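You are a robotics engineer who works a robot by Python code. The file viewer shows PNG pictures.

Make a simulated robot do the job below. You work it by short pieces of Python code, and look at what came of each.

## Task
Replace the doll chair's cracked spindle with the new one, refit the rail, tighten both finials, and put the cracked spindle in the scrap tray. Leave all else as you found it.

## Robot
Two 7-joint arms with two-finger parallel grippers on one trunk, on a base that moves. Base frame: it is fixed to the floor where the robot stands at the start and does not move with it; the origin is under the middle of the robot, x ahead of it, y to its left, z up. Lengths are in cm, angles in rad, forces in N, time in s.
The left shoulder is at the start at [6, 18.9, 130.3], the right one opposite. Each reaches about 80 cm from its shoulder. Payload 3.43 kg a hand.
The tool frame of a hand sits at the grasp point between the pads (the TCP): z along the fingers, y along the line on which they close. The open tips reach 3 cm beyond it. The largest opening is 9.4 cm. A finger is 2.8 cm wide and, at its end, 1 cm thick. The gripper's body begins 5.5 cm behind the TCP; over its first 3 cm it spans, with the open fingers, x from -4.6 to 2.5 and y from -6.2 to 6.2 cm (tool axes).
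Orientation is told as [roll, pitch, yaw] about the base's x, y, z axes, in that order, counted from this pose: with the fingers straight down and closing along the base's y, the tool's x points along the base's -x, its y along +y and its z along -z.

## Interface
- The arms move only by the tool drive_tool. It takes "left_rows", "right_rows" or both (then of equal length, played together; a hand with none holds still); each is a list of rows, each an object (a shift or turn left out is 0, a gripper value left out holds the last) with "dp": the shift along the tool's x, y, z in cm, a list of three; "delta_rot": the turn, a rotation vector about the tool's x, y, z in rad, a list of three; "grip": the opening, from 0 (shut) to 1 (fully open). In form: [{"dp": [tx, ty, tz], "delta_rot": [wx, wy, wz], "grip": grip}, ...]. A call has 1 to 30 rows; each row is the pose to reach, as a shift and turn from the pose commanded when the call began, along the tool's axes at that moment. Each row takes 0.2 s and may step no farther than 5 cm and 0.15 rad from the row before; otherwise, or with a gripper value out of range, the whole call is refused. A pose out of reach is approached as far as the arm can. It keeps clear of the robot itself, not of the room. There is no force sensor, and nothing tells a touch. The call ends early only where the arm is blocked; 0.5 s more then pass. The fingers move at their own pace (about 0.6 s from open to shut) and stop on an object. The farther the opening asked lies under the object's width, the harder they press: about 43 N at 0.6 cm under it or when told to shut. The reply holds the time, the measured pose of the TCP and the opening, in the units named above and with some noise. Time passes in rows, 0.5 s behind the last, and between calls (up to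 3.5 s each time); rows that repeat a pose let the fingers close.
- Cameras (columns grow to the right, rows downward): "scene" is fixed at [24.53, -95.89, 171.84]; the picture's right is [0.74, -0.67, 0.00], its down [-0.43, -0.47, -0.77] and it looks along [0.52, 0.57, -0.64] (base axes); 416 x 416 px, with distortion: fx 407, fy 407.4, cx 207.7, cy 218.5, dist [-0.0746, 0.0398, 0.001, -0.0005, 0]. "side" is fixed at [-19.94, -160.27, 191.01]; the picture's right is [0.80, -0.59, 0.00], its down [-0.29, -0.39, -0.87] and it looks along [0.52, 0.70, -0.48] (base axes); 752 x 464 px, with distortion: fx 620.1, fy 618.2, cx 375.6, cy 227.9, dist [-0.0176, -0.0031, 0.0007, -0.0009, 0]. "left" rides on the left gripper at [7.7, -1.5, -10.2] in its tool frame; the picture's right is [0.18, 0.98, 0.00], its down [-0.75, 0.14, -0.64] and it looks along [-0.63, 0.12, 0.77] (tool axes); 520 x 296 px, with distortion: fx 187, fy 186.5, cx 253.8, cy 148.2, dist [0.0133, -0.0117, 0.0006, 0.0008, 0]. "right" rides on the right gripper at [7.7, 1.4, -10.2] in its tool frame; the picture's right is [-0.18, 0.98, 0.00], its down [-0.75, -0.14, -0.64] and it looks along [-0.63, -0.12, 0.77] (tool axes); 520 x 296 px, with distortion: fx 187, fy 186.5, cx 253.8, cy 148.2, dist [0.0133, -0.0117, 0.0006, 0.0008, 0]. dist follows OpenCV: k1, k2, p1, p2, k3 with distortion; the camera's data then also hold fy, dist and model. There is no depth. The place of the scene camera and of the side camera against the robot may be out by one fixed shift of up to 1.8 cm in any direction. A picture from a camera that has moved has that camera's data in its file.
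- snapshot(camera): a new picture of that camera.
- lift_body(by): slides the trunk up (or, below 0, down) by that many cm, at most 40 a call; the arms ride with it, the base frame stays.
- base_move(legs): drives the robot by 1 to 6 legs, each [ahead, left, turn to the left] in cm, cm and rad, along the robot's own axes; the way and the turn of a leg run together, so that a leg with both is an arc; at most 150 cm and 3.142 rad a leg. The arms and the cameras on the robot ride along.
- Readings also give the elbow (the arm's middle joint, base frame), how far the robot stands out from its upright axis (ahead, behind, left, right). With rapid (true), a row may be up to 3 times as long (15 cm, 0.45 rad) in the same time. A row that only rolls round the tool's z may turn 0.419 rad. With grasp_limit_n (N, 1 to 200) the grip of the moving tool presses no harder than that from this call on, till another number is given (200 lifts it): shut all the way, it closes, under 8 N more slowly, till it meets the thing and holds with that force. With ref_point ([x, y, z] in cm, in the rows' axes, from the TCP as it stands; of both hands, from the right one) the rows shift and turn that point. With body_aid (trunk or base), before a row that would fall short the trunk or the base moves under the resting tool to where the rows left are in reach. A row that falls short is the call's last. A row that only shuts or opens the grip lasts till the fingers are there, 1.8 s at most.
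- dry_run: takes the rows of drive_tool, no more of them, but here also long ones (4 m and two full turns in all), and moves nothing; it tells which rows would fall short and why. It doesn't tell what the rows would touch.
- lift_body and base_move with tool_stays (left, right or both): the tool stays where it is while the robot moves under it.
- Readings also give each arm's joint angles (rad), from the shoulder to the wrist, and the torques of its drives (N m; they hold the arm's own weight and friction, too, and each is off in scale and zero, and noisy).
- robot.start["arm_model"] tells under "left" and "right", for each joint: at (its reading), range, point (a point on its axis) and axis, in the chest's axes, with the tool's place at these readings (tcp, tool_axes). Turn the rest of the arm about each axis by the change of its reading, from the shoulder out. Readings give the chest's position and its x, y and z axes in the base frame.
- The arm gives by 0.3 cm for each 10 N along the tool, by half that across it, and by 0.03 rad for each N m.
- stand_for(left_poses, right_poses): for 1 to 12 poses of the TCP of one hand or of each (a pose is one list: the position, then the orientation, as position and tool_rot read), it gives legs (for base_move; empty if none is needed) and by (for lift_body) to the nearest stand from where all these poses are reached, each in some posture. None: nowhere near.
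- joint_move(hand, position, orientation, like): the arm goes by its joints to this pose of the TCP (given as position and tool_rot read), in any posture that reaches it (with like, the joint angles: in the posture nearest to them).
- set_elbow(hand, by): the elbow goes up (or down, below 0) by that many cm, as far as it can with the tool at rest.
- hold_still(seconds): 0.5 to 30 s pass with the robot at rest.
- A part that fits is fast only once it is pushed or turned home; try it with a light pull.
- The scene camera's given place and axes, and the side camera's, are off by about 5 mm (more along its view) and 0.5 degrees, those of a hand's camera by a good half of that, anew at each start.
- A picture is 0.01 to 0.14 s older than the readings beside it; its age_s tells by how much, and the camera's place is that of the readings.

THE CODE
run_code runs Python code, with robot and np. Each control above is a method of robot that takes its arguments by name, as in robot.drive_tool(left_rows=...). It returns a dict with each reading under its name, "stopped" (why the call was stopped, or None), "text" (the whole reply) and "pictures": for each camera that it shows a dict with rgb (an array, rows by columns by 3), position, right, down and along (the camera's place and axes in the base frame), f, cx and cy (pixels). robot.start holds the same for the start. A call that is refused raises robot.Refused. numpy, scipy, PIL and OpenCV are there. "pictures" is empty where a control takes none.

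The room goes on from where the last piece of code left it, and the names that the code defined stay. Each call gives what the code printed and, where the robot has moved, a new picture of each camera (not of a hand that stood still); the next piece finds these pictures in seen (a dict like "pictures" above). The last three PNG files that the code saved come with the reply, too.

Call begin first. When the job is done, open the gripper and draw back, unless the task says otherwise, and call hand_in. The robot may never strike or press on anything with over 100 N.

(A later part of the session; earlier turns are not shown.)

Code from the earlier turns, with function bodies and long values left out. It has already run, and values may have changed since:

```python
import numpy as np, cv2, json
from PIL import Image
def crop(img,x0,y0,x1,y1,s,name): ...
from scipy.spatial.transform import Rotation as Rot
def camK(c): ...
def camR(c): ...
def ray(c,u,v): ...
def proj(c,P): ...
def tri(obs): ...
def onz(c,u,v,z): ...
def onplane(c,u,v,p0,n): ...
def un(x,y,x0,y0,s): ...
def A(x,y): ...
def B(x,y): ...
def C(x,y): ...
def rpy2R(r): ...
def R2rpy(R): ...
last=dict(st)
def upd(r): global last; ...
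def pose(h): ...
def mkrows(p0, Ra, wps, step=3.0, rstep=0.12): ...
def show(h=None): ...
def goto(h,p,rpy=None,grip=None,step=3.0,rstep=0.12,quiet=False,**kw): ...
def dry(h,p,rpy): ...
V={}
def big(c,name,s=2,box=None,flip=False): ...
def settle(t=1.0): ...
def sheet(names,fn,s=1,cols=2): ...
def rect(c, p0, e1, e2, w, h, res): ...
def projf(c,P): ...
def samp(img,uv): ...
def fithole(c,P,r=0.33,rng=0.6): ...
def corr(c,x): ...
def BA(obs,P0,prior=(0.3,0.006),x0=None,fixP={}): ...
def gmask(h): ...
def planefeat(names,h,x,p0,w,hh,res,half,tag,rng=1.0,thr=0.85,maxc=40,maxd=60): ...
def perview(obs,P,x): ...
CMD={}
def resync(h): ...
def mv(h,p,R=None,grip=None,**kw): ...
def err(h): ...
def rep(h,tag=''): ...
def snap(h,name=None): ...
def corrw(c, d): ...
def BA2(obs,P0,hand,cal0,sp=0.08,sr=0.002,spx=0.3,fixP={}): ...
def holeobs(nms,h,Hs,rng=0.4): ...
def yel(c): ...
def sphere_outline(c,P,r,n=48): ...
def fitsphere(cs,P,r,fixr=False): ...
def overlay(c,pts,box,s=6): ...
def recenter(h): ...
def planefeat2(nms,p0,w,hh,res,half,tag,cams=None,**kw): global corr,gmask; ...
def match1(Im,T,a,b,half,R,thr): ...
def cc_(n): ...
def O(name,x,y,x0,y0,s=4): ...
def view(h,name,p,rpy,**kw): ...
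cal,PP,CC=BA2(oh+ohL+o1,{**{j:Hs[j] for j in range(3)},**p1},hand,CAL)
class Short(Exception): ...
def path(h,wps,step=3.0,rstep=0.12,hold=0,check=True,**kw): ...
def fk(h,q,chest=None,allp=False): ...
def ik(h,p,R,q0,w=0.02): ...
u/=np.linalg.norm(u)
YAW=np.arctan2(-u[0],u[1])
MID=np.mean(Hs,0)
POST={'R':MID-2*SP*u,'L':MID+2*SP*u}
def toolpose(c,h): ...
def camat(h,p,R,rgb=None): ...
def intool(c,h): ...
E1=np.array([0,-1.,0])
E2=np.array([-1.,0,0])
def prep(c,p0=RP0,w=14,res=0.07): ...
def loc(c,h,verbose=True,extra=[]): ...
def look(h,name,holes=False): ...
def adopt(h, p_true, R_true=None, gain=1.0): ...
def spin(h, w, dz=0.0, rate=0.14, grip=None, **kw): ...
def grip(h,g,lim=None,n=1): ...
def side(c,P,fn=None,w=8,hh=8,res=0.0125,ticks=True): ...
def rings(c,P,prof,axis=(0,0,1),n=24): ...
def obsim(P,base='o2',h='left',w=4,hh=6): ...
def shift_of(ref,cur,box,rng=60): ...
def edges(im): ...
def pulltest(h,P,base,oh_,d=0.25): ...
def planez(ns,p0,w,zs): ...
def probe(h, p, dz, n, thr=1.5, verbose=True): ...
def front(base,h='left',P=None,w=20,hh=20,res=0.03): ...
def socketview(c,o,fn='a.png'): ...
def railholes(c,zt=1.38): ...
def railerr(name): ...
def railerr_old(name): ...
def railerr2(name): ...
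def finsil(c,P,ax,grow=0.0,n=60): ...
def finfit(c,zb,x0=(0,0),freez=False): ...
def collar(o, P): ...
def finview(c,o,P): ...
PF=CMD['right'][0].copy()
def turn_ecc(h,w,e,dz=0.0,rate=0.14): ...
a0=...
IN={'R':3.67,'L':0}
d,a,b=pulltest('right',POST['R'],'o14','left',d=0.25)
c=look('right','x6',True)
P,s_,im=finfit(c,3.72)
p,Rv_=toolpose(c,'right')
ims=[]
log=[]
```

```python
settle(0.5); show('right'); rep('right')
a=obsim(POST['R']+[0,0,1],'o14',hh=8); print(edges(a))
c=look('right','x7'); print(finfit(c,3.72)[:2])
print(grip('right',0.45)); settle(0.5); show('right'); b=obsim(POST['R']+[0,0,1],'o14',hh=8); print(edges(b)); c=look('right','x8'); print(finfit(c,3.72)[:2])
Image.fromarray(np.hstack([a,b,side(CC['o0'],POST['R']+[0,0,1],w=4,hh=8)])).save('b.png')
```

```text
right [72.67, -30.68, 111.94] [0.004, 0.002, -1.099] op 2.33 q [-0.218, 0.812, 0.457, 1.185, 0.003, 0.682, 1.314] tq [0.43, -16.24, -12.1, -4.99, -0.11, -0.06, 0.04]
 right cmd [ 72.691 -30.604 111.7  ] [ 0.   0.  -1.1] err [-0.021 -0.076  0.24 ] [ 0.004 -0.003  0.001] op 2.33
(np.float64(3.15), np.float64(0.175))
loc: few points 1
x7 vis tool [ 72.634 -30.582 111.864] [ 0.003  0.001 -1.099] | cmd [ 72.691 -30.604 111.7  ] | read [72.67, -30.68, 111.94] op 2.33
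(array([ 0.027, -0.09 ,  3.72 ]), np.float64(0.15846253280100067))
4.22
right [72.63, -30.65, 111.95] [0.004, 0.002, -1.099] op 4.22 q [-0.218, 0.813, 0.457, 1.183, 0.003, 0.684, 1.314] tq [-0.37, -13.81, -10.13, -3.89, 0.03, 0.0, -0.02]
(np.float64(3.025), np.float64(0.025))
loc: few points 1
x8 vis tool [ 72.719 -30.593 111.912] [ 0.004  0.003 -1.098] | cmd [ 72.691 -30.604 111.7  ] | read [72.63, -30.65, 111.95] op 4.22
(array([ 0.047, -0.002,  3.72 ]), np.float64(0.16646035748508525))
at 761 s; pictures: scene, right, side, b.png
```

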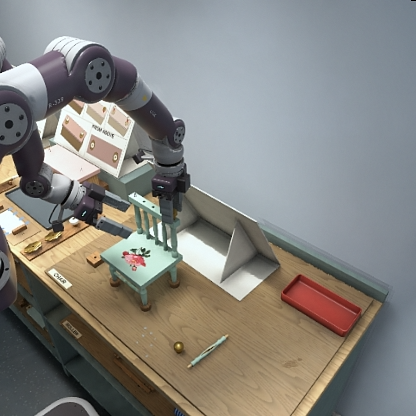

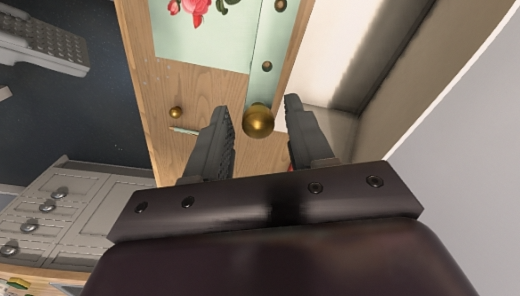

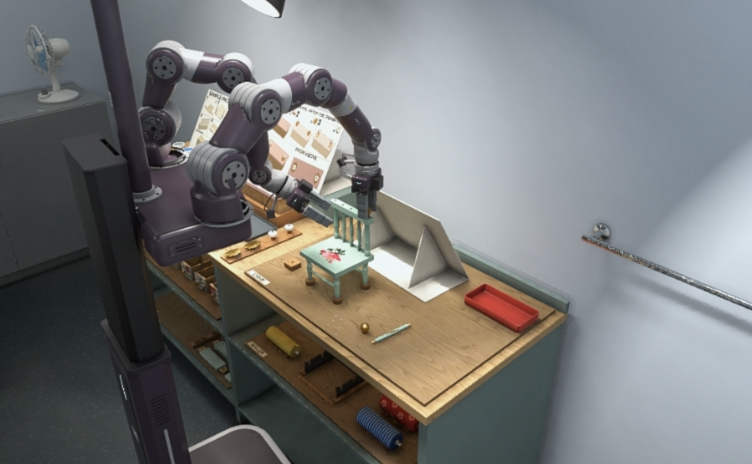

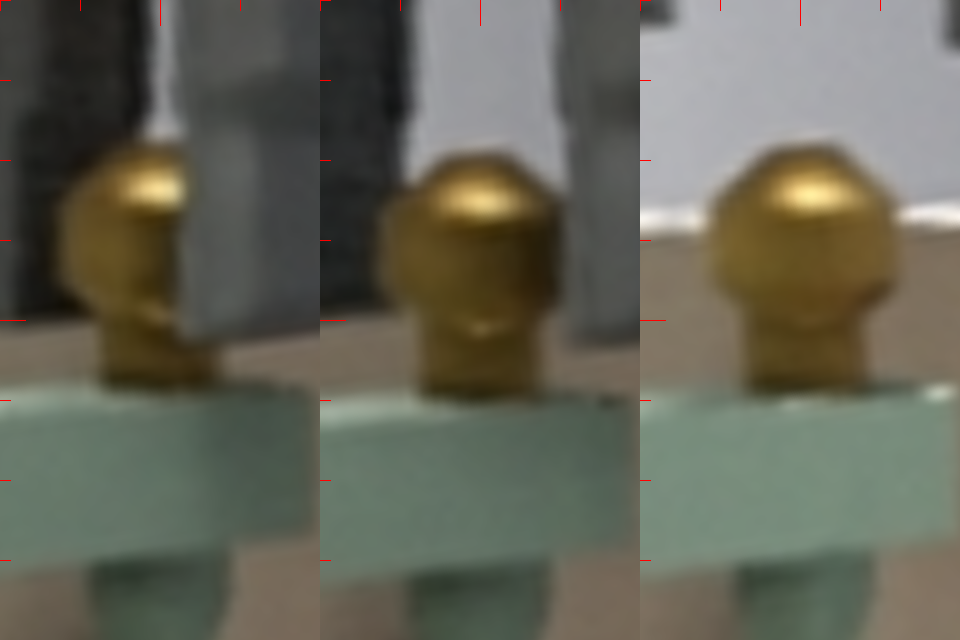

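```python
mv('right',CMD['right'][0]+[0,0,-0.15]); spin('right',3.7,rate=0.35); settle(0.5); rep('right')
print(grip('right',0.3),grip('right',0.0,lim=25)); mv('right',CMD['right'][0]+[0,0,-0.1]); settle(0.5); print(last['right_joint torques'])
log=[]
for i in range(20):
    spin('right',-0.07,dz=-0.1*0.07/6.28); IN['R']+=0.07; t=last['right_joint torques']; log.append((round(IN['R'],2),t[6],round(sum(t[1:4]),1),round(float(err('right')[1][2]),3),last['right_opening']))
    if t[6]>0.22: break
for l in log: print(l)
show('right'); a=obsim(POST['R']+[0,0,1],'o14',hh=8); print(edges(a))
```

```text
right cmd [ 72.691 -30.604 111.55 ] [0.  0.  2.6] err [-0.041  0.024  0.09 ] [ 0.003  0.003 -0.001] op 4.22
2.87 2.31
[-0.9, -13.18, -9.56, -3.68, 0.13, -0.28, -0.01]
(19.42, 0.12, -25.0, 0.004, 2.31)
(19.49, 0.16, -24.3, 0.009, 2.31)
(19.56, 0.14, -26.8, 0.008, 2.31)
(19.63, 0.1, -27.2, 0.01, 2.32)
(19.7, 0.14, -26.5, 0.004, 2.32)
(19.77, 0.17, -26.0, 0.004, 2.32)
(19.84, 0.18, -26.4, 0.007, 2.32)
(19.91, 0.14, -25.3, 0.01, 2.32)
(19.98, 0.2, -26.2, 0.008, 2.31)
(20.05, 0.14, -26.6, 0.011, 2.31)
(20.12, 0.16, -26.8, 0.005, 2.31)
(20.19, 0.1, -28.6, 0.004, 2.32)
(20.26, 0.12, -26.1, 0.005, 2.32)
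(20.33, 0.17, -26.7, 0.007, 2.32)
(20.4, 0.14, -26.8, 0.009, 2.31)
(20.47, 0.18, -25.4, 0.007, 2.31)
(20.54, 0.15, -28.6, 0.009, 2.31)
(20.61, 0.15, -29.2, 0.005, 2.32)
(20.68, 0.14, -29.3, 0.007, 2.32)
(20.75, 0.17, -27.7, 0.009, 2.32)
right [72.71, -30.48, 111.6] [-0.002, -0.002, 1.209] op 2.32 q [-0.22, 0.82, 0.457, 1.178, 0.0, 0.681, -0.99] tq [0.17, -14.16, -9.99, -3.59, 0.15, 0.09, 0.17]
(np.float64(0.4), np.float64(1.0))
at 777 s; pictures: scene, right, side
```

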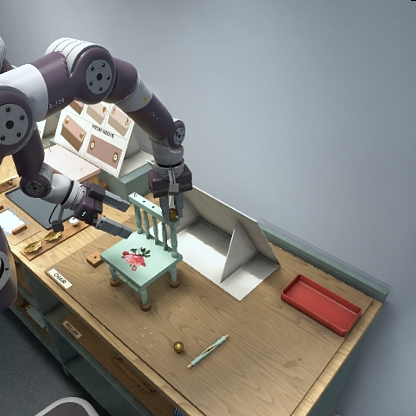

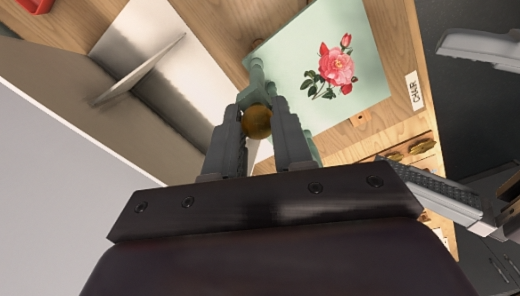

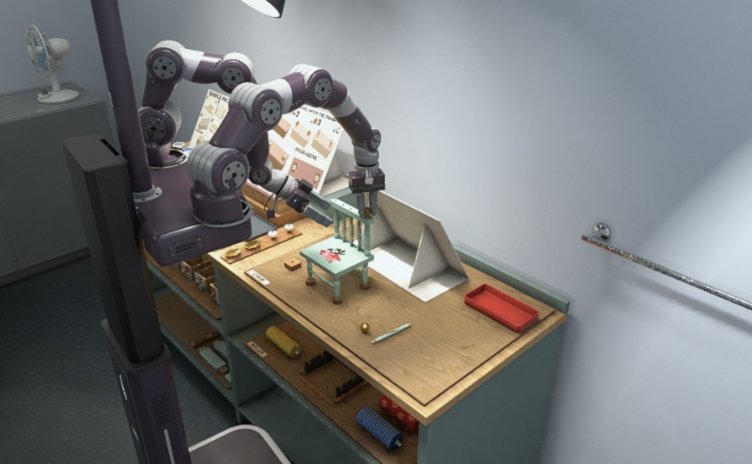

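```python
print(grip('right',0.45)); settle(0.5); spin('right',1.39,rate=0.35); settle(0.5); print(edges(obsim(POST['R']+[0,0,1],'o14',hh=8)))
print(grip('right',0.3),grip('right',0.0,lim=43)); mv('right',CMD['right'][0]+[0,0,-0.08]); settle(0.5); print(last['right_joint torques'])
log=[]
for i in range(10):
    spin('right',-0.07); IN['R']+=0.07; t=last['right_joint torques']; log.append((round(IN['R'],2),t[6],round(sum(t[1:4]),1),round(float(err('right')[1][2]),3),last['right_opening']))
    if t[6]>0.35: break
for l in log: print(l)
for i in range(3): settle(0.5); print(last['right_joint torques'][6])
```

```text
4.23
(np.float64(2.95), np.float64(0.0))
3.08 2.3
[-0.28, -12.86, -8.92, -3.05, 0.01, 0.06, 0.01]
(20.82, 0.17, -24.6, 0.016, 2.3)
(20.89, 0.21, -26.8, 0.008, 2.3)
(20.96, 0.22, -27.1, 0.007, 2.3)
(21.03, 0.19, -26.8, 0.015, 2.3)
(21.1, 0.19, -25.1, 0.005, 2.3)
(21.17, 0.25, -25.8, 0.008, 2.3)
(21.24, 0.23, -26.0, 0.008, 2.3)
(21.31, 0.24, -26.3, 0.009, 2.31)
(21.38, 0.25, -26.7, 0.013, 2.31)
(21.45, 0.25, -29.2, 0.012, 2.31)
0.14
0.07
0.02
at 789 s; pictures: scene, right, side
```

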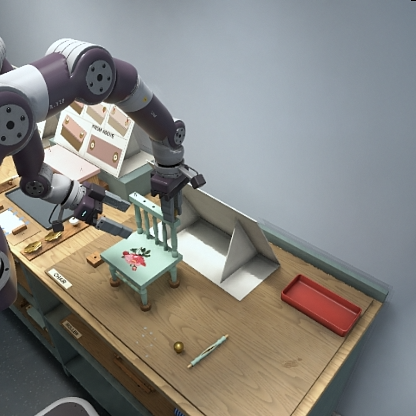

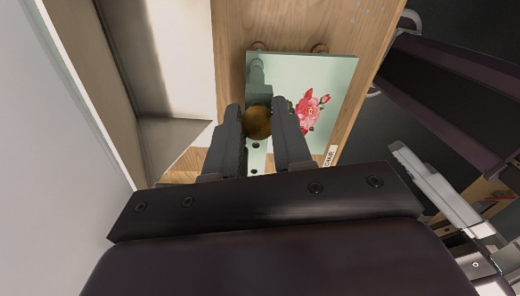

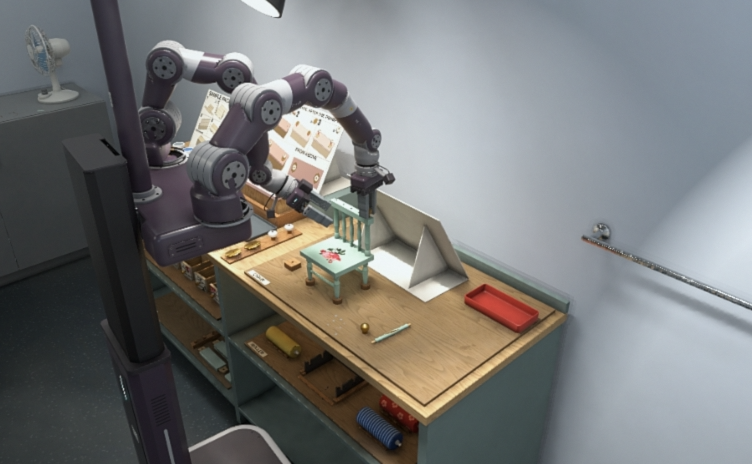

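```python
print(grip('right',0.5)); settle(0.5); print(edges(obsim(POST['R']+[0,0,1],'o14',hh=8)))
mv('right',CMD['right'][0]+[0,0,6],step=1.5); spin('right',-R2rpy(CMD['right'][1])[2],rate=0.3); settle(0.5)
a=obsim(POST['R']+[0,0,1],'o14',hh=8); print(edges(a)); Image.fromarray(np.hstack([a,side(CC['o0'],POST['R']+[0,0,1],w=4,hh=8)])).save('b.png')
mv('right',[64,-46,117],[0,0,0],0.42); mv('right',[59,-48,105]); mv('right',[59,-48,92]); settle(); c=look('right','y0')
print(finfit(c,92-83.2)[:2], finfit(V['b4'],92-83.2)[:2])
def ov(c,zb): 
    d=intool(c,'right'); return overlay(d,finsil(d,[0,0,zb],(0,0,-1)),(225,70,295,150),6)
im0=ov(c,last['right_position'][2]-83.22)
Image.fromarray(im0).save('a.png')
print('cracked',onz(c,*[0,0],83.7))
```

```text
4.7
(np.float64(2.95), np.float64(-0.012))
(np.float64(3.038), np.float64(0.037))
loc: few points 0
y0 vis tool [ 59.176 -48.162  92.047] [ 0.001 -0.003 -0.003] | cmd [ 59. -48.  92.] | read [59.23, -48.13, 91.99] op 3.91
(array([0.036, 0.11 , 8.8  ]), np.float64(0.10506807634486574)) (array([-0.122,  0.197,  8.8  ]), np.float64(0.09105539896160166))
cracked [ 47.669 -67.071  83.7  ]
at 800 s; pictures: scene, right, side, b.png, a.png
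```

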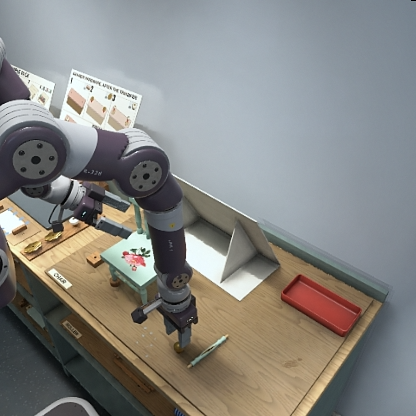

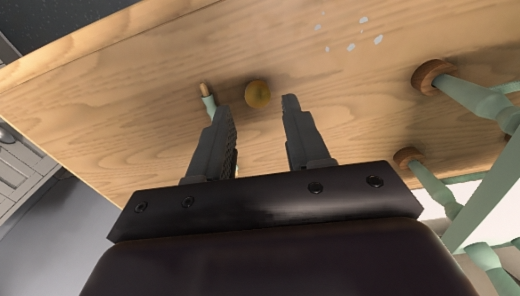

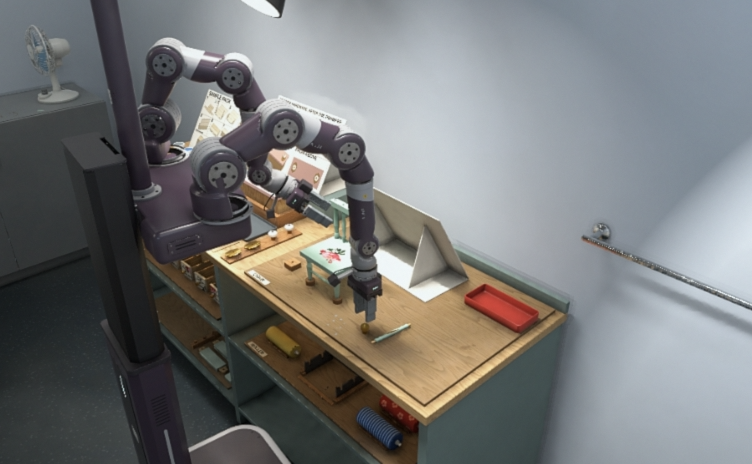

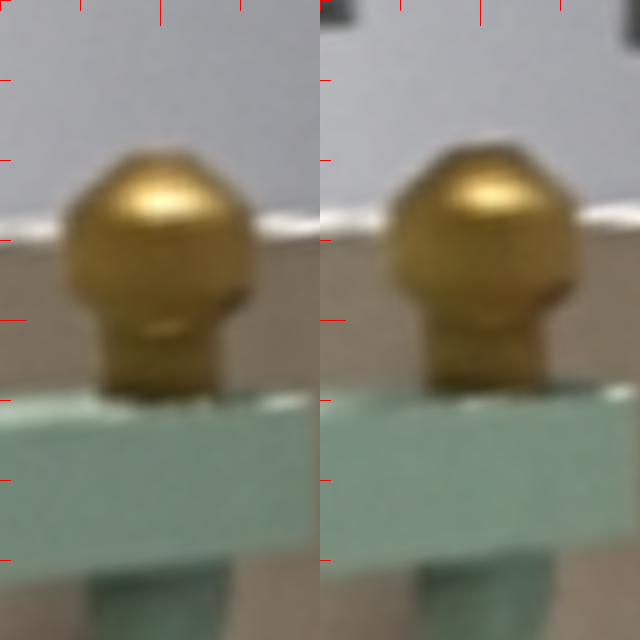

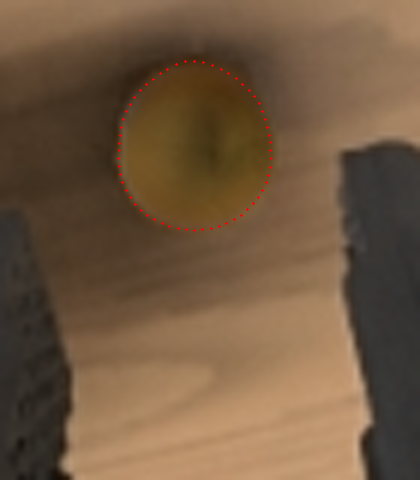

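```python
ns=['b9','b11','v0','v1','v2','v3','x0','y0']
ims=[]
for n in ns:
    im=rect(CC[n],[62,-54,83.7],E1,E2,16,28,0.06).copy(); cv2.putText(im,n,(5,25),0,0.8,(255,0,0),2); ims.append(im)
Image.fromarray(np.vstack([np.hstack(ims[:4]),np.hstack(ims[4:])])).save('a.png')
```

```text
at 800 s; pictures: a.png
```

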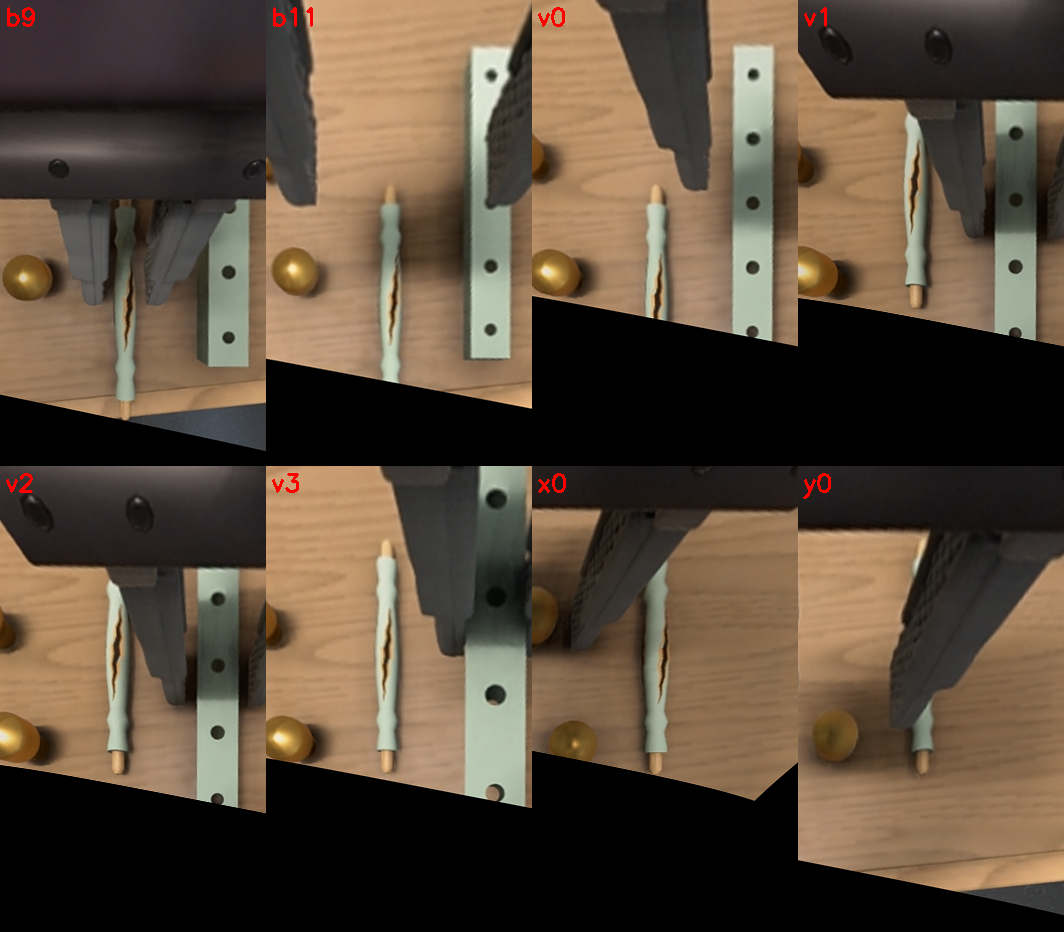

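```python
mv('right',[59,-48,88],grip=0.38,step=1.5); mv('right',[59,-48,87.0],step=0.5); settle(); c=look('right','y1')
im0=ov(c,last['right_position'][2]-83.22)
print(grip('right',0.31),grip('right',0.0,lim=25)); settle(0.5); show('right')
mv('right',CMD['right'][0]+[0,0,3],step=1.0); mv('right',[62,-46,118])
mv('left',[58.7,-12.6,111],[0,-0.9,-0.286],step=1.5)
YL=-0.286+np.pi/2
mv('right',POST['L']+[0,-4,10],[0,0,0.8]); mv('right',POST['L']+[0,0,8],[0,0,YL],step=1.5); mv('right',POST['L']+[0,0,5.4],[0,0,YL],step=0.6); settle(); c=look('right','y2',True); o=look('left','o18')
P,s_,im=finfit(c,3.72); p,R=toolpose(c,'right'); print(P,'finial base - post',p+R@P-POST['L'],'axis - post',p+R@[0,0,3.72]-POST['L'])
finview(c,o,POST['L']); Image.fromarray(im0).save('b.png')
```

```text
loc: few points 0
y1 vis tool [ 59.26  -47.908  87.11 ] [ 0.004 -0.001 -0.002] | cmd [ 59. -48.  87.] | read [59.2, -48.04, 87.18] op 3.59
2.88 2.32
right [59.21, -48.07, 87.15] [0.003, 0.001, -0.002] op 2.32 q [0.208, 1.292, 0.688, 1.086, 0.03, 0.077, -0.237] tq [-0.36, -12.19, -6.23, -0.91, 0.03, 0.01, -0.03]
loc n 6 shift [-0.004 -0.009 -0.006] rot [-0.     0.     0.001] med px 0.26634838249196235
y2 vis tool [ 71.109 -16.258 113.579] [-0.001 -0.007  1.282] | cmd [ 71.189 -16.267 113.38 ] | read [71.15, -16.25, 113.51] op 2.32
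loc: few points 3
o18 vis tool [ 58.71  -12.45  110.886] [ 0.001 -0.899 -0.289] | cmd [ 58.7 -12.6 111. ] | read [58.71, -12.57, 111.02] op 9.38
[ 0.097 -0.05   3.72 ] finial base - post [-0.049 -0.073  1.878] axis - post [-0.069  0.034  1.878]
at 817 s; pictures: scene, right, left, side, a.png, b.png
```

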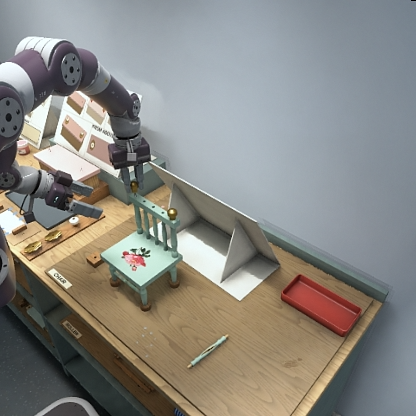

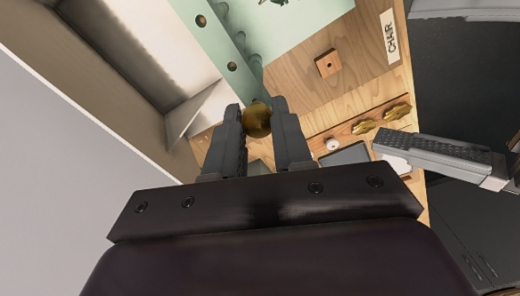

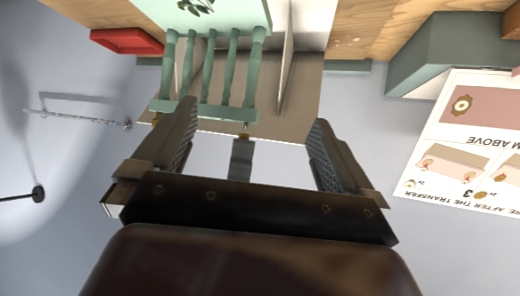

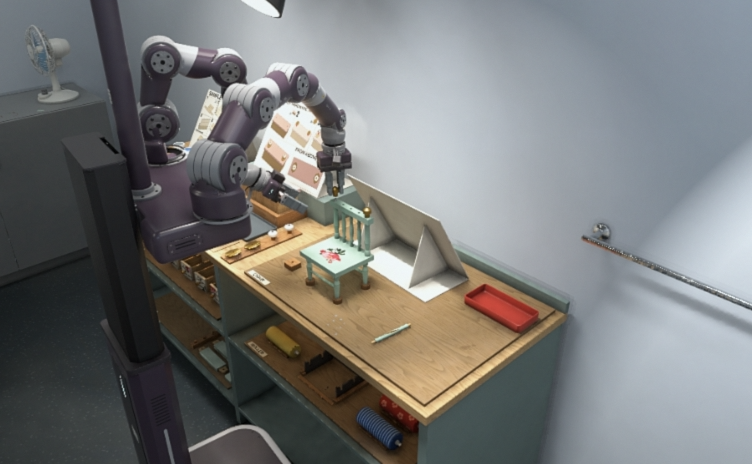

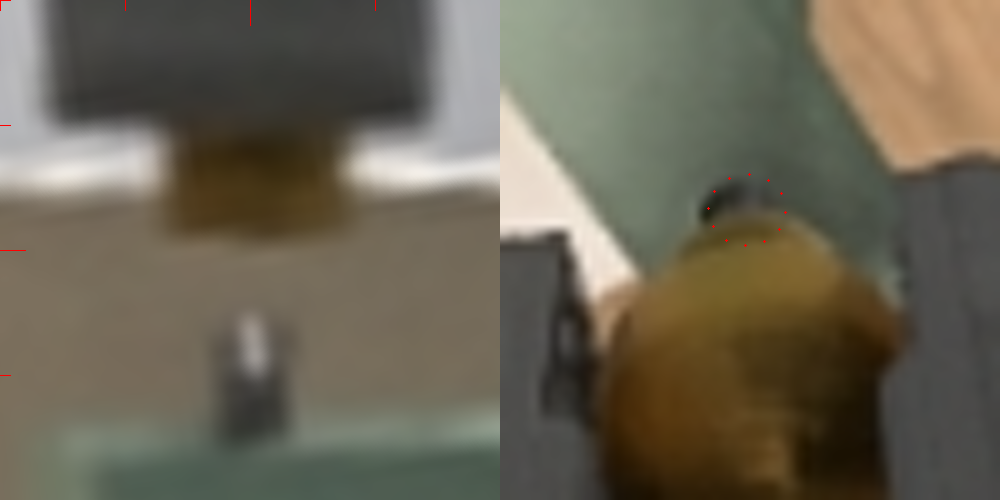

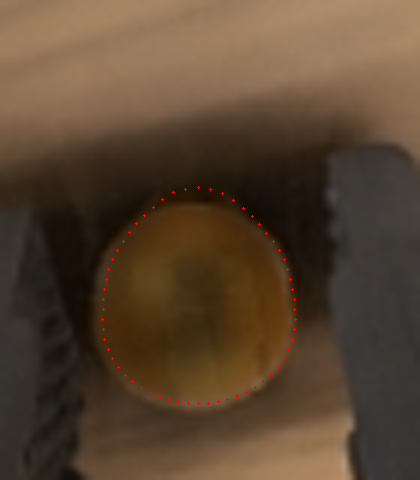

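```python
mv('right',CMD['right'][0]+[0.05,0.04,-0.35]); settle(); c=look('right','y3',True); o=look('left','o19'); finview(c,o,POST['L']); Image.open('a.png').save('b.png')
PF=CMD['right'][0].copy()
hit=probe('right',[*PF[:2],PF[2]-0.15],-0.15,10,thr=1.8); print(hit)
c=look('right','y4',True); o=look('left','o20'); finview(c,o,POST['L'])
```

```text
loc n 6 shift [ 0.054 -0.     0.006] rot [-0.    -0.     0.001] med px 0.20744692739675943
y3 vis tool [ 71.147 -16.198 113.198] [-0.002 -0.008  1.284] | cmd [ 71.239 -16.227 113.03 ] | read [71.21, -16.24, 113.15] op 2.32
loc: few points 3
o19 vis tool [ 58.71  -12.45  110.886] [ 0.001 -0.899 -0.288] | cmd [ 58.7 -12.6 111. ] | read [58.71, -12.57, 111.02] op 9.38
z 112.88 read 113.10 [-14.84 -10.66  -4.39] sum -29.89 2.32
z 112.73 read 112.83 [-14.93 -10.58  -4.37] sum -29.88 2.32
z 112.58 read 112.71 [-15.2  -10.49  -4.29] sum -29.98 2.32
z 112.43 read 112.66 [-14.5  -10.37  -4.33] sum -29.20 2.32
z 112.28 read 112.35 [-15.33 -10.98  -4.72] sum -31.03 2.32
z 112.13 read 112.31 [-15.23 -10.96  -4.73] sum -30.92 2.32
z 111.98 read 112.09 [-15.7  -11.05  -4.71] sum -31.46 2.33
z 111.83 read 112.08 [-13.88  -9.75  -4.08] sum -27.71 2.33
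True
loc n 6 shift [-0.083 -0.037 -0.011] rot [-0.     0.     0.001] med px 0.23132754198803696
y4 vis tool [ 71.173 -16.24  112.214] [-0.003 -0.003  1.285] | cmd [ 71.239 -16.227 111.83 ] | read [71.24, -16.28, 112.08] op 2.33
loc: few points 3
o20 vis tool [ 58.689 -12.48  110.93 ] [ 0.002 -0.899 -0.289] | cmd [ 58.7 -12.6 111. ] | read [58.68, -12.6, 111.06] op 9.38
at 827 s; pictures: scene, right, side, b.png, a.png
```

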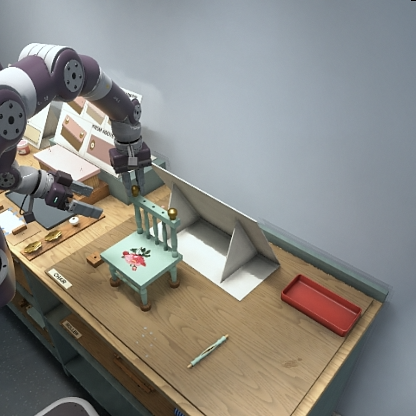

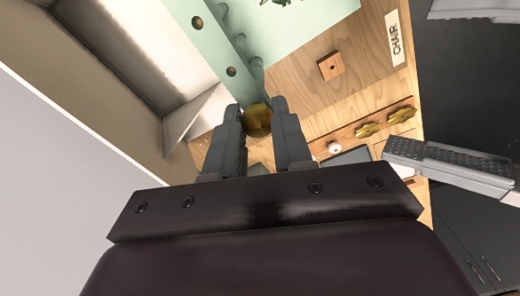

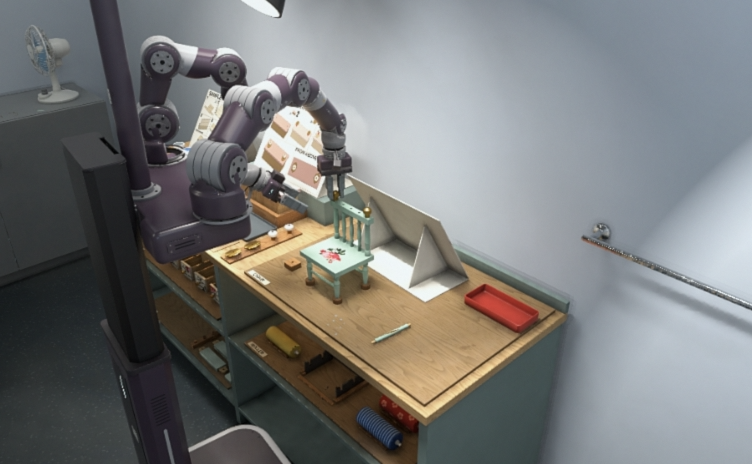

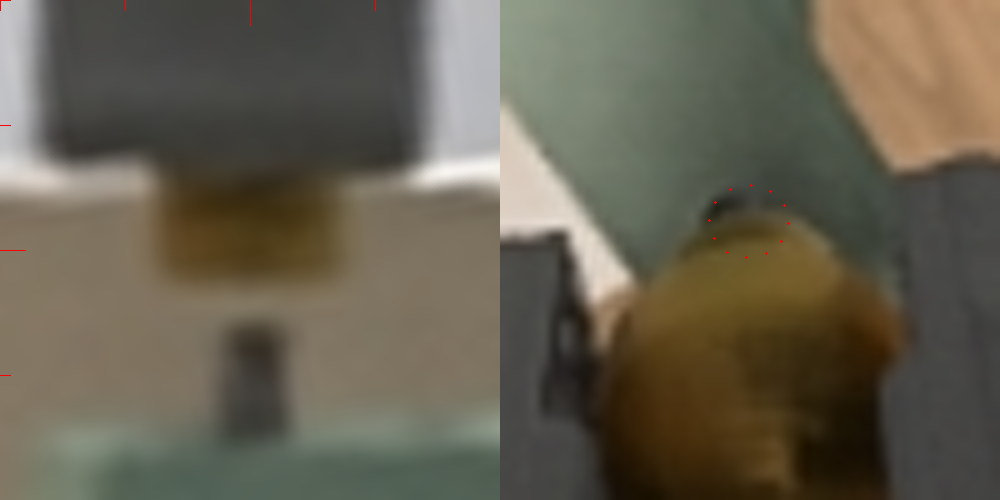

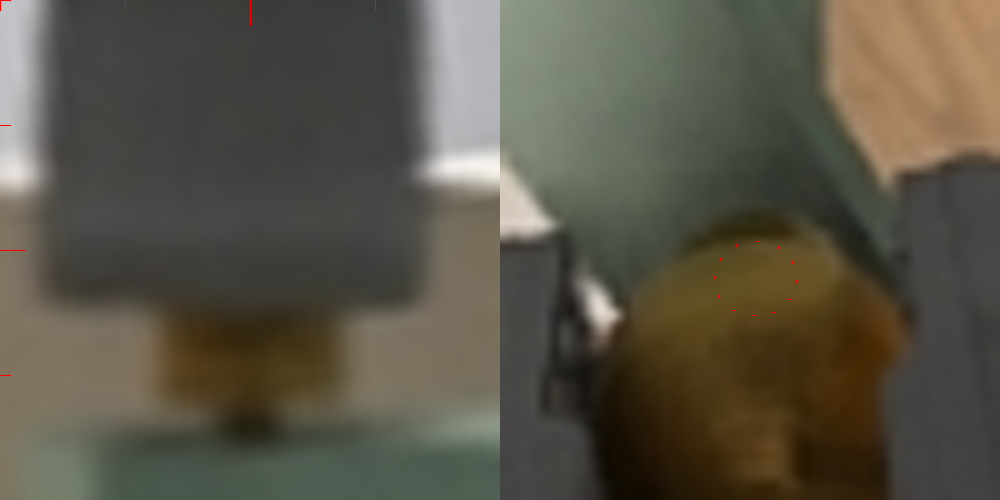

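```python
mv('right',CMD['right'][0]+[0,0,-0.05])
for w in (-1.57,-2.1):
    AX=turn_ecc('right',w,(0.08,-0.03),dz=0.1*w/6.28); settle(0.5); rep('right'); print(last['right_joint torques'],AX)
    if w==-1.57: a0=obsim(POST['L']+[0,0,1],'o20',hh=8)
IN['L']=3.67
mv('right',CMD['right'][0]+[0,0,0.15]); settle(0.5)
d,a,b=pulltest('right',POST['L'],'o20','left',d=0.25); print(d,edges(a0))
Image.fromarray(np.hstack([a0,a,b])).save('b.png')
```

```text
right cmd [ 71.331 -16.306 111.755] [ 0.     0.    -0.285] err [0.079 0.176 0.465] [-0.003 -0.008  0.001] op 2.33
[0.36, -12.69, -8.87, -3.39, -0.17, -0.17, 0.0] [ 71.245 -16.312 111.78 ]
 right cmd [ 71.208 -16.389 111.722] [-0.     0.    -2.385] err [ 0.022 -0.071  0.338] [-0.002 -0.011  0.004] op 2.32
[1.02, -13.13, -8.69, -3.07, -0.33, 0.07, 0.0] [ 71.245 -16.312 111.755]
pull: top 0.900->0.975 rail -0.038->0.037 dtq [-2.72 -2.5  -1.74]
-4.163336342344337e-17 (np.float64(3.262), np.float64(0.0))
at 837 s; pictures: scene, right, side, b.png
```

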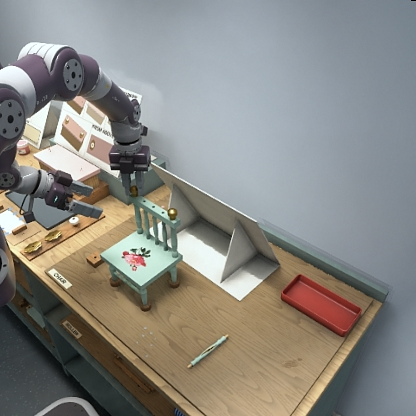

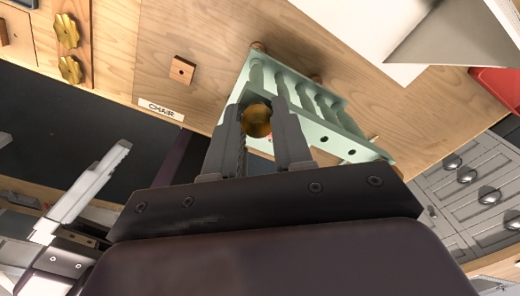

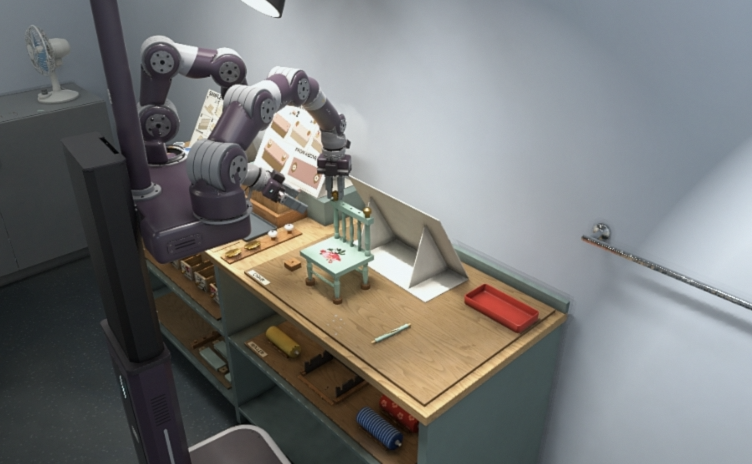

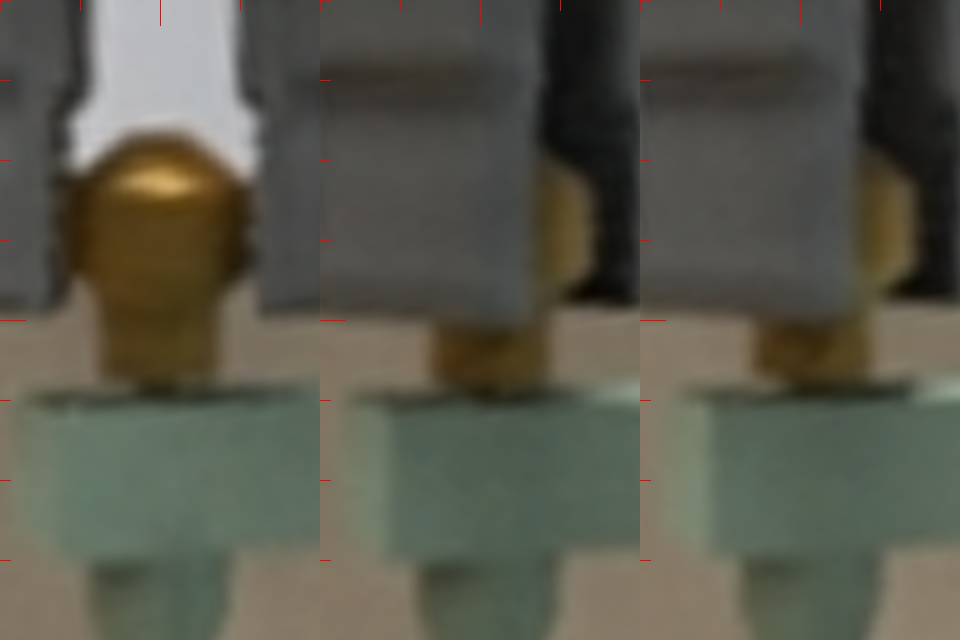

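```python
grip('right',0.45); mv('right',[71.22,-16.28,111.75]); spin('right',0.103+2.385,rate=0.35); settle(); c=look('right','y5',True)
P,s_,im=finfit(c,3.72); print('finial in hand',P,s_)
p,Rv_=toolpose(c,'right'); print('axis-post',p+Rv_@[0,0,2]-POST['L'])
mv('right',CMD['right'][0]+0.6*(POST['L']-(p+Rv_@[0,0,2]))*[1,1,0])
spin('right',3.3-0.103,rate=0.35); settle(0.5); ims=[]
for k in range(2):
    print(grip('right',0.3),grip('right',0.0,lim=25))
    for w in (-3.586,-2.1):
        spin('right',w,dz=0.11*w/6.28); settle(0.5); IN['L']-=w; print(round(IN['L'],2),last['right_position'],last['right_joint torques'])
        if w<-3: ims.append(obsim(POST['L']+[0,0,1],'o20',hh=8))
    grip('right',0.45); spin('right',5.686,rate=0.35); settle(0.5)
print(grip('right',0.3),grip('right',0.0,lim=25)); mv('right',CMD['right'][0]+[0,0,-0.08]); settle(0.5)
spin('right',-2.0,dz=-0.035); IN['L']+=2.0; log=[]
for i in range(24):
    spin('right',-0.15,dz=-0.11*0.15/6.28); IN['L']+=0.15; t=last['right_joint torques']; log.append((round(IN['L'],2),t[6],round(sum(t[1:4]),1)))
    if len(log)>3 and min(l[1] for l in log[-3:])>0.11: break
print(log)
print([edges(i) for i in ims]); Image.fromarray(np.hstack(ims)).save('b.png')
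```

```text
loc n 17 shift [ 0.02  -0.001  0.003] rot [-0.001  0.001  0.002] med px 0.08379934057862926
y5 vis tool [ 71.255 -16.254 111.877] [ 0.    -0.002  0.1  ] | cmd [ 71.22 -16.28 111.75] | read [71.19, -16.31, 111.9] op 4.23
finial in hand [-0.015  0.028  3.72 ] 0.17078485378374098
axis-post [0.07  0.013 1.897]
3.03 2.32
7.26 [71.27, -16.35, 111.89] [0.14, -15.56, -10.68, -4.41, -0.18, -0.12, -0.07]
9.36 [71.28, -16.3, 111.82] [0.53, -13.44, -8.96, -3.06, -0.24, 0.29, -0.01]
3.06 2.37
12.94 [71.19, -16.33, 111.69] [0.04, -15.12, -10.88, -4.66, -0.1, -0.06, -0.09]
15.04 [71.2, -16.33, 111.65] [0.13, -14.96, -10.85, -4.57, -0.15, -0.05, -0.07]
3.03 2.35
[(17.19, 0.01, -26.6), (17.34, 0.02, -27.7), (17.49, -0.01, -27.0), (17.64, 0.03, -27.1), (17.79, -0.05, -26.0), (17.94, 0.03, -26.9), (18.09, 0.04, -26.8), (18.24, 0.06, -26.3), (18.39, 0.07, -27.2), (18.54, 0.09, -26.6), (18.69, 0.0, -27.0), (18.84, 0.08, -26.2), (18.99, 0.12, -26.2), (19.14, 0.13, -26.6), (19.29, 0.14, -26.6)]
[(np.float64(3.212), np.float64(0.0)), (np.float64(3.088), np.float64(-0.038))]
at 897 s; pictures: scene, right, side, b.png
```

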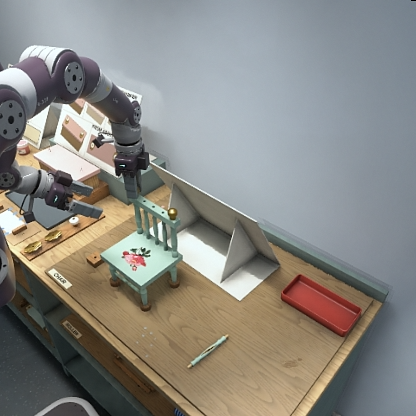

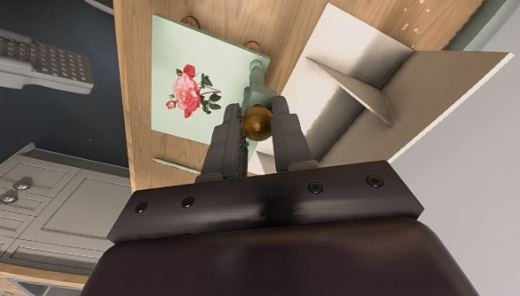

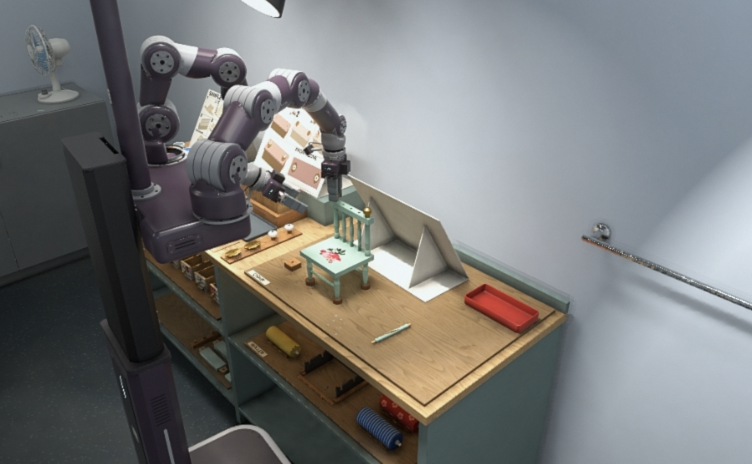

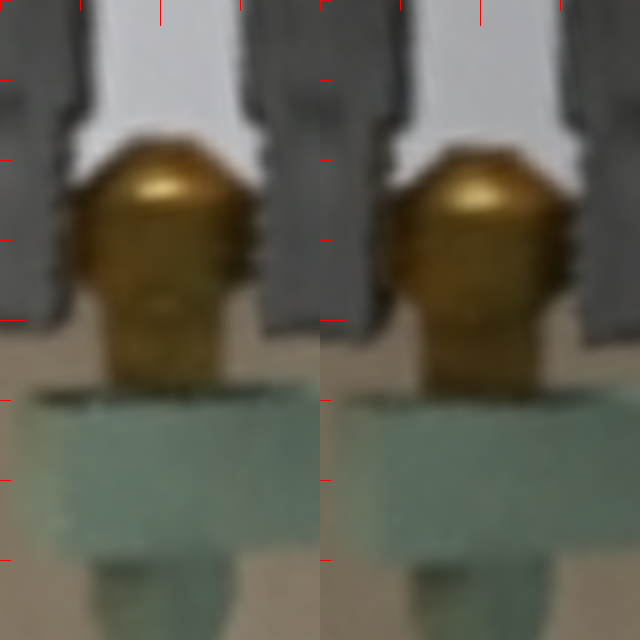

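```python
print(grip('right',0.45)); spin('right',2.855-R2rpy(CMD['right'][1])[2],rate=0.35); settle(0.5); print(edges(obsim(POST['L']+[0,0,1],'o20',hh=8)))
print(grip('right',0.3),grip('right',0.0,lim=43)); mv('right',CMD['right'][0]+[0,0,-0.08]); settle(0.5)
log=[]
for i in range(14):
    spin('right',-0.09); IN['L']+=0.09; t=last['right_joint torques']; log.append((round(IN['L'],2),t[6],round(sum(t[1:4]),1)))
    if t[6]>0.38: break
print(log); settle(1.0)
print(grip('right',0.5)); settle(0.5)
mv('right',CMD['right'][0]+[0,0,6],step=1.5); spin('right',YAW-R2rpy(CMD['right'][1])[2],rate=0.3); settle(0.5)
a=obsim(POST['L']+[0,0,1],'o20',hh=8); b=side(CC['o3'],POST['L']+[0,0,1],w=4,hh=8); print(edges(a),edges(b)); Image.fromarray(np.hstack([a,b])).save('b.png')
```

```text
4.24
(np.float64(2.963), np.float64(0.0))
3.04 2.3
[(19.38, 0.15, -26.9), (19.47, 0.11, -27.3), (19.56, 0.12, -26.8), (19.65, 0.07, -29.4), (19.74, 0.14, -29.8), (19.83, 0.12, -30.1), (19.92, 0.18, -29.0), (20.01, 0.18, -29.8), (20.1, 0.22, -29.9), (20.19, 0.22, -29.9), (20.28, 0.24, -28.4), (20.37, 0.23, -29.3), (20.46, 0.22, -28.1), (20.55, 0.24, -28.0)]
4.75
(np.float64(3.025), np.float64(0.05)) (np.float64(2.988), np.float64(0.0))
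at 918 s; pictures: scene, right, side, b.png
```

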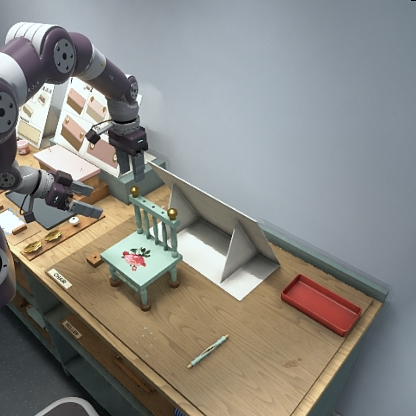

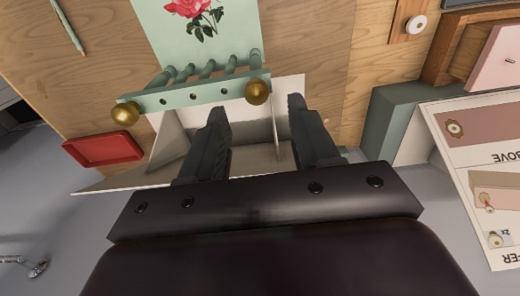

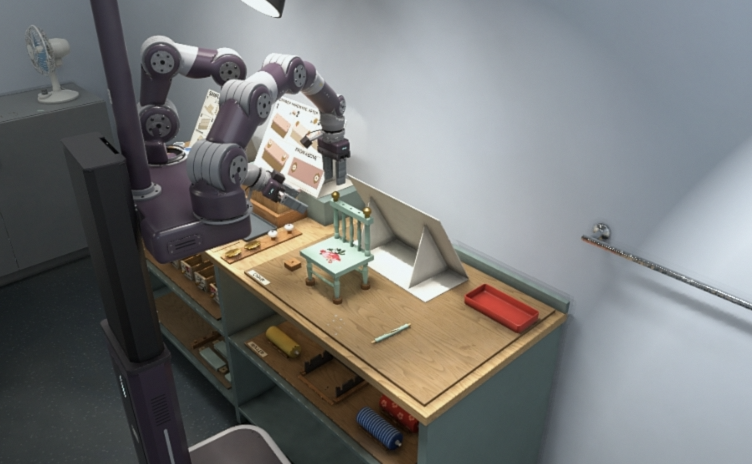

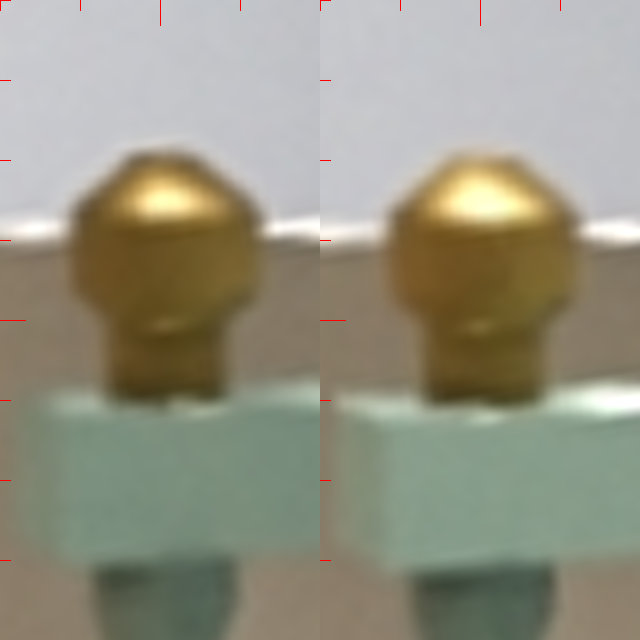

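```python
def retighten(key,y0,n=12,w=0.14):
    mv('right',POST[key]+[0,0,8],[0,0,YAW],0.5); settle(); c=look('right','z'+key,True); p,Rv_=toolpose(c,'right')
    e=(POST[key]-(p+Rv_@[0,0,5]))*[1,1,0]; print('corr',e)
    spin('right',y0-YAW,rate=0.3); mv('right',POST[key]+0.6*e+[0,0,3.55],step=1.2); settle(0.5)
    print(grip('right',0.3),grip('right',0.0,lim=43)); mv('right',CMD['right'][0]+[0,0,-0.12]); settle(0.5); log=[]
    for i in range(n):
        spin('right',-w,dz=-0.005); t=last['right_joint torques']; log.append((t[6],round(sum(t[1:4]),1)))
        if t[6]>0.4: break
    print(key,log); settle(1.0); grip('right',0.5); settle(0.5)
    mv('right',CMD['right'][0]+[0,0,5],step=1.5); spin('right',YAW-R2rpy(CMD['right'][1])[2],rate=0.3)
retighten('L',2.0)
mv('left',[58.8,-17.6,108.5],[0,-0.85,-0.42],step=1.5)
retighten('R',2.0)
mv('right',[72,-28,118],[0,0,YAW],1.0); settle(); c=look('right','z1',True); o=look('left','o21')
Image.fromarray(rect(o,MID+[0,0,-4],-u,[0,0,-1],22,22,0.025)).save('c.png'); big(c,'a.png',4,(170,20,420,150))
```

```text
loc n 20 shift [-0.065  0.01  -0.036] rot [-0.     0.     0.002] med px 0.08897804660250587
zL vis tool [ 71.202 -16.298 116.015] [ 0.004 -0.005  0.11 ] | cmd [ 71.189 -16.267 115.98 ] | read [71.07, -16.29, 116.06] op 4.75
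corr [-0.035  0.01  -0.   ]
2.83 2.34
L [(0.24, -25.1), (0.3, -24.1), (0.27, -24.0), (0.21, -24.3), (0.26, -26.0), (0.21, -23.7), (0.24, -22.9), (0.27, -26.2), (0.24, -24.2), (0.25, -25.4), (0.21, -26.4), (0.24, -25.7)]
loc n 12 shift [-0.014  0.031 -0.01 ] rot [0.    0.    0.004] med px 0.07646294197377301
zR vis tool [ 72.696 -30.562 116.136] [ 0.003 -0.001  0.107] | cmd [ 72.687 -30.604 115.98 ] | read [72.78, -30.52, 116.08] op 4.69
corr [-0.015 -0.055 -0.   ]
2.81 2.33
R [(0.25, -26.0), (0.23, -26.4), (0.29, -26.4), (0.23, -25.9), (0.26, -25.1), (0.27, -25.9), (0.11, -25.2), (0.25, -26.4), (0.26, -25.7), (0.21, -25.6), (0.23, -25.8), (0.26, -26.2)]
loc n 14 shift [-0.064  0.    -0.015] rot [-0.    -0.     0.002] med px 0.08272567329754567
z1 vis tool [ 71.956 -28.127 118.005] [ 0.004 -0.003  0.106] | cmd [ 72. -28. 118.] | read [72.0, -28.19, 118.05] op 9.33
loc n 22 shift [-0.026 -0.008 -0.1  ] rot [-0.     0.001  0.002] med px 0.08651528741113879
o21 vis tool [ 58.84  -17.622 108.494] [-0.003 -0.848 -0.416] | cmd [ 58.8 -17.6 108.5] | read [58.85, -17.48, 108.46] op 9.38
at 959 s; pictures: scene, right, left, side, c.png, a.png
```

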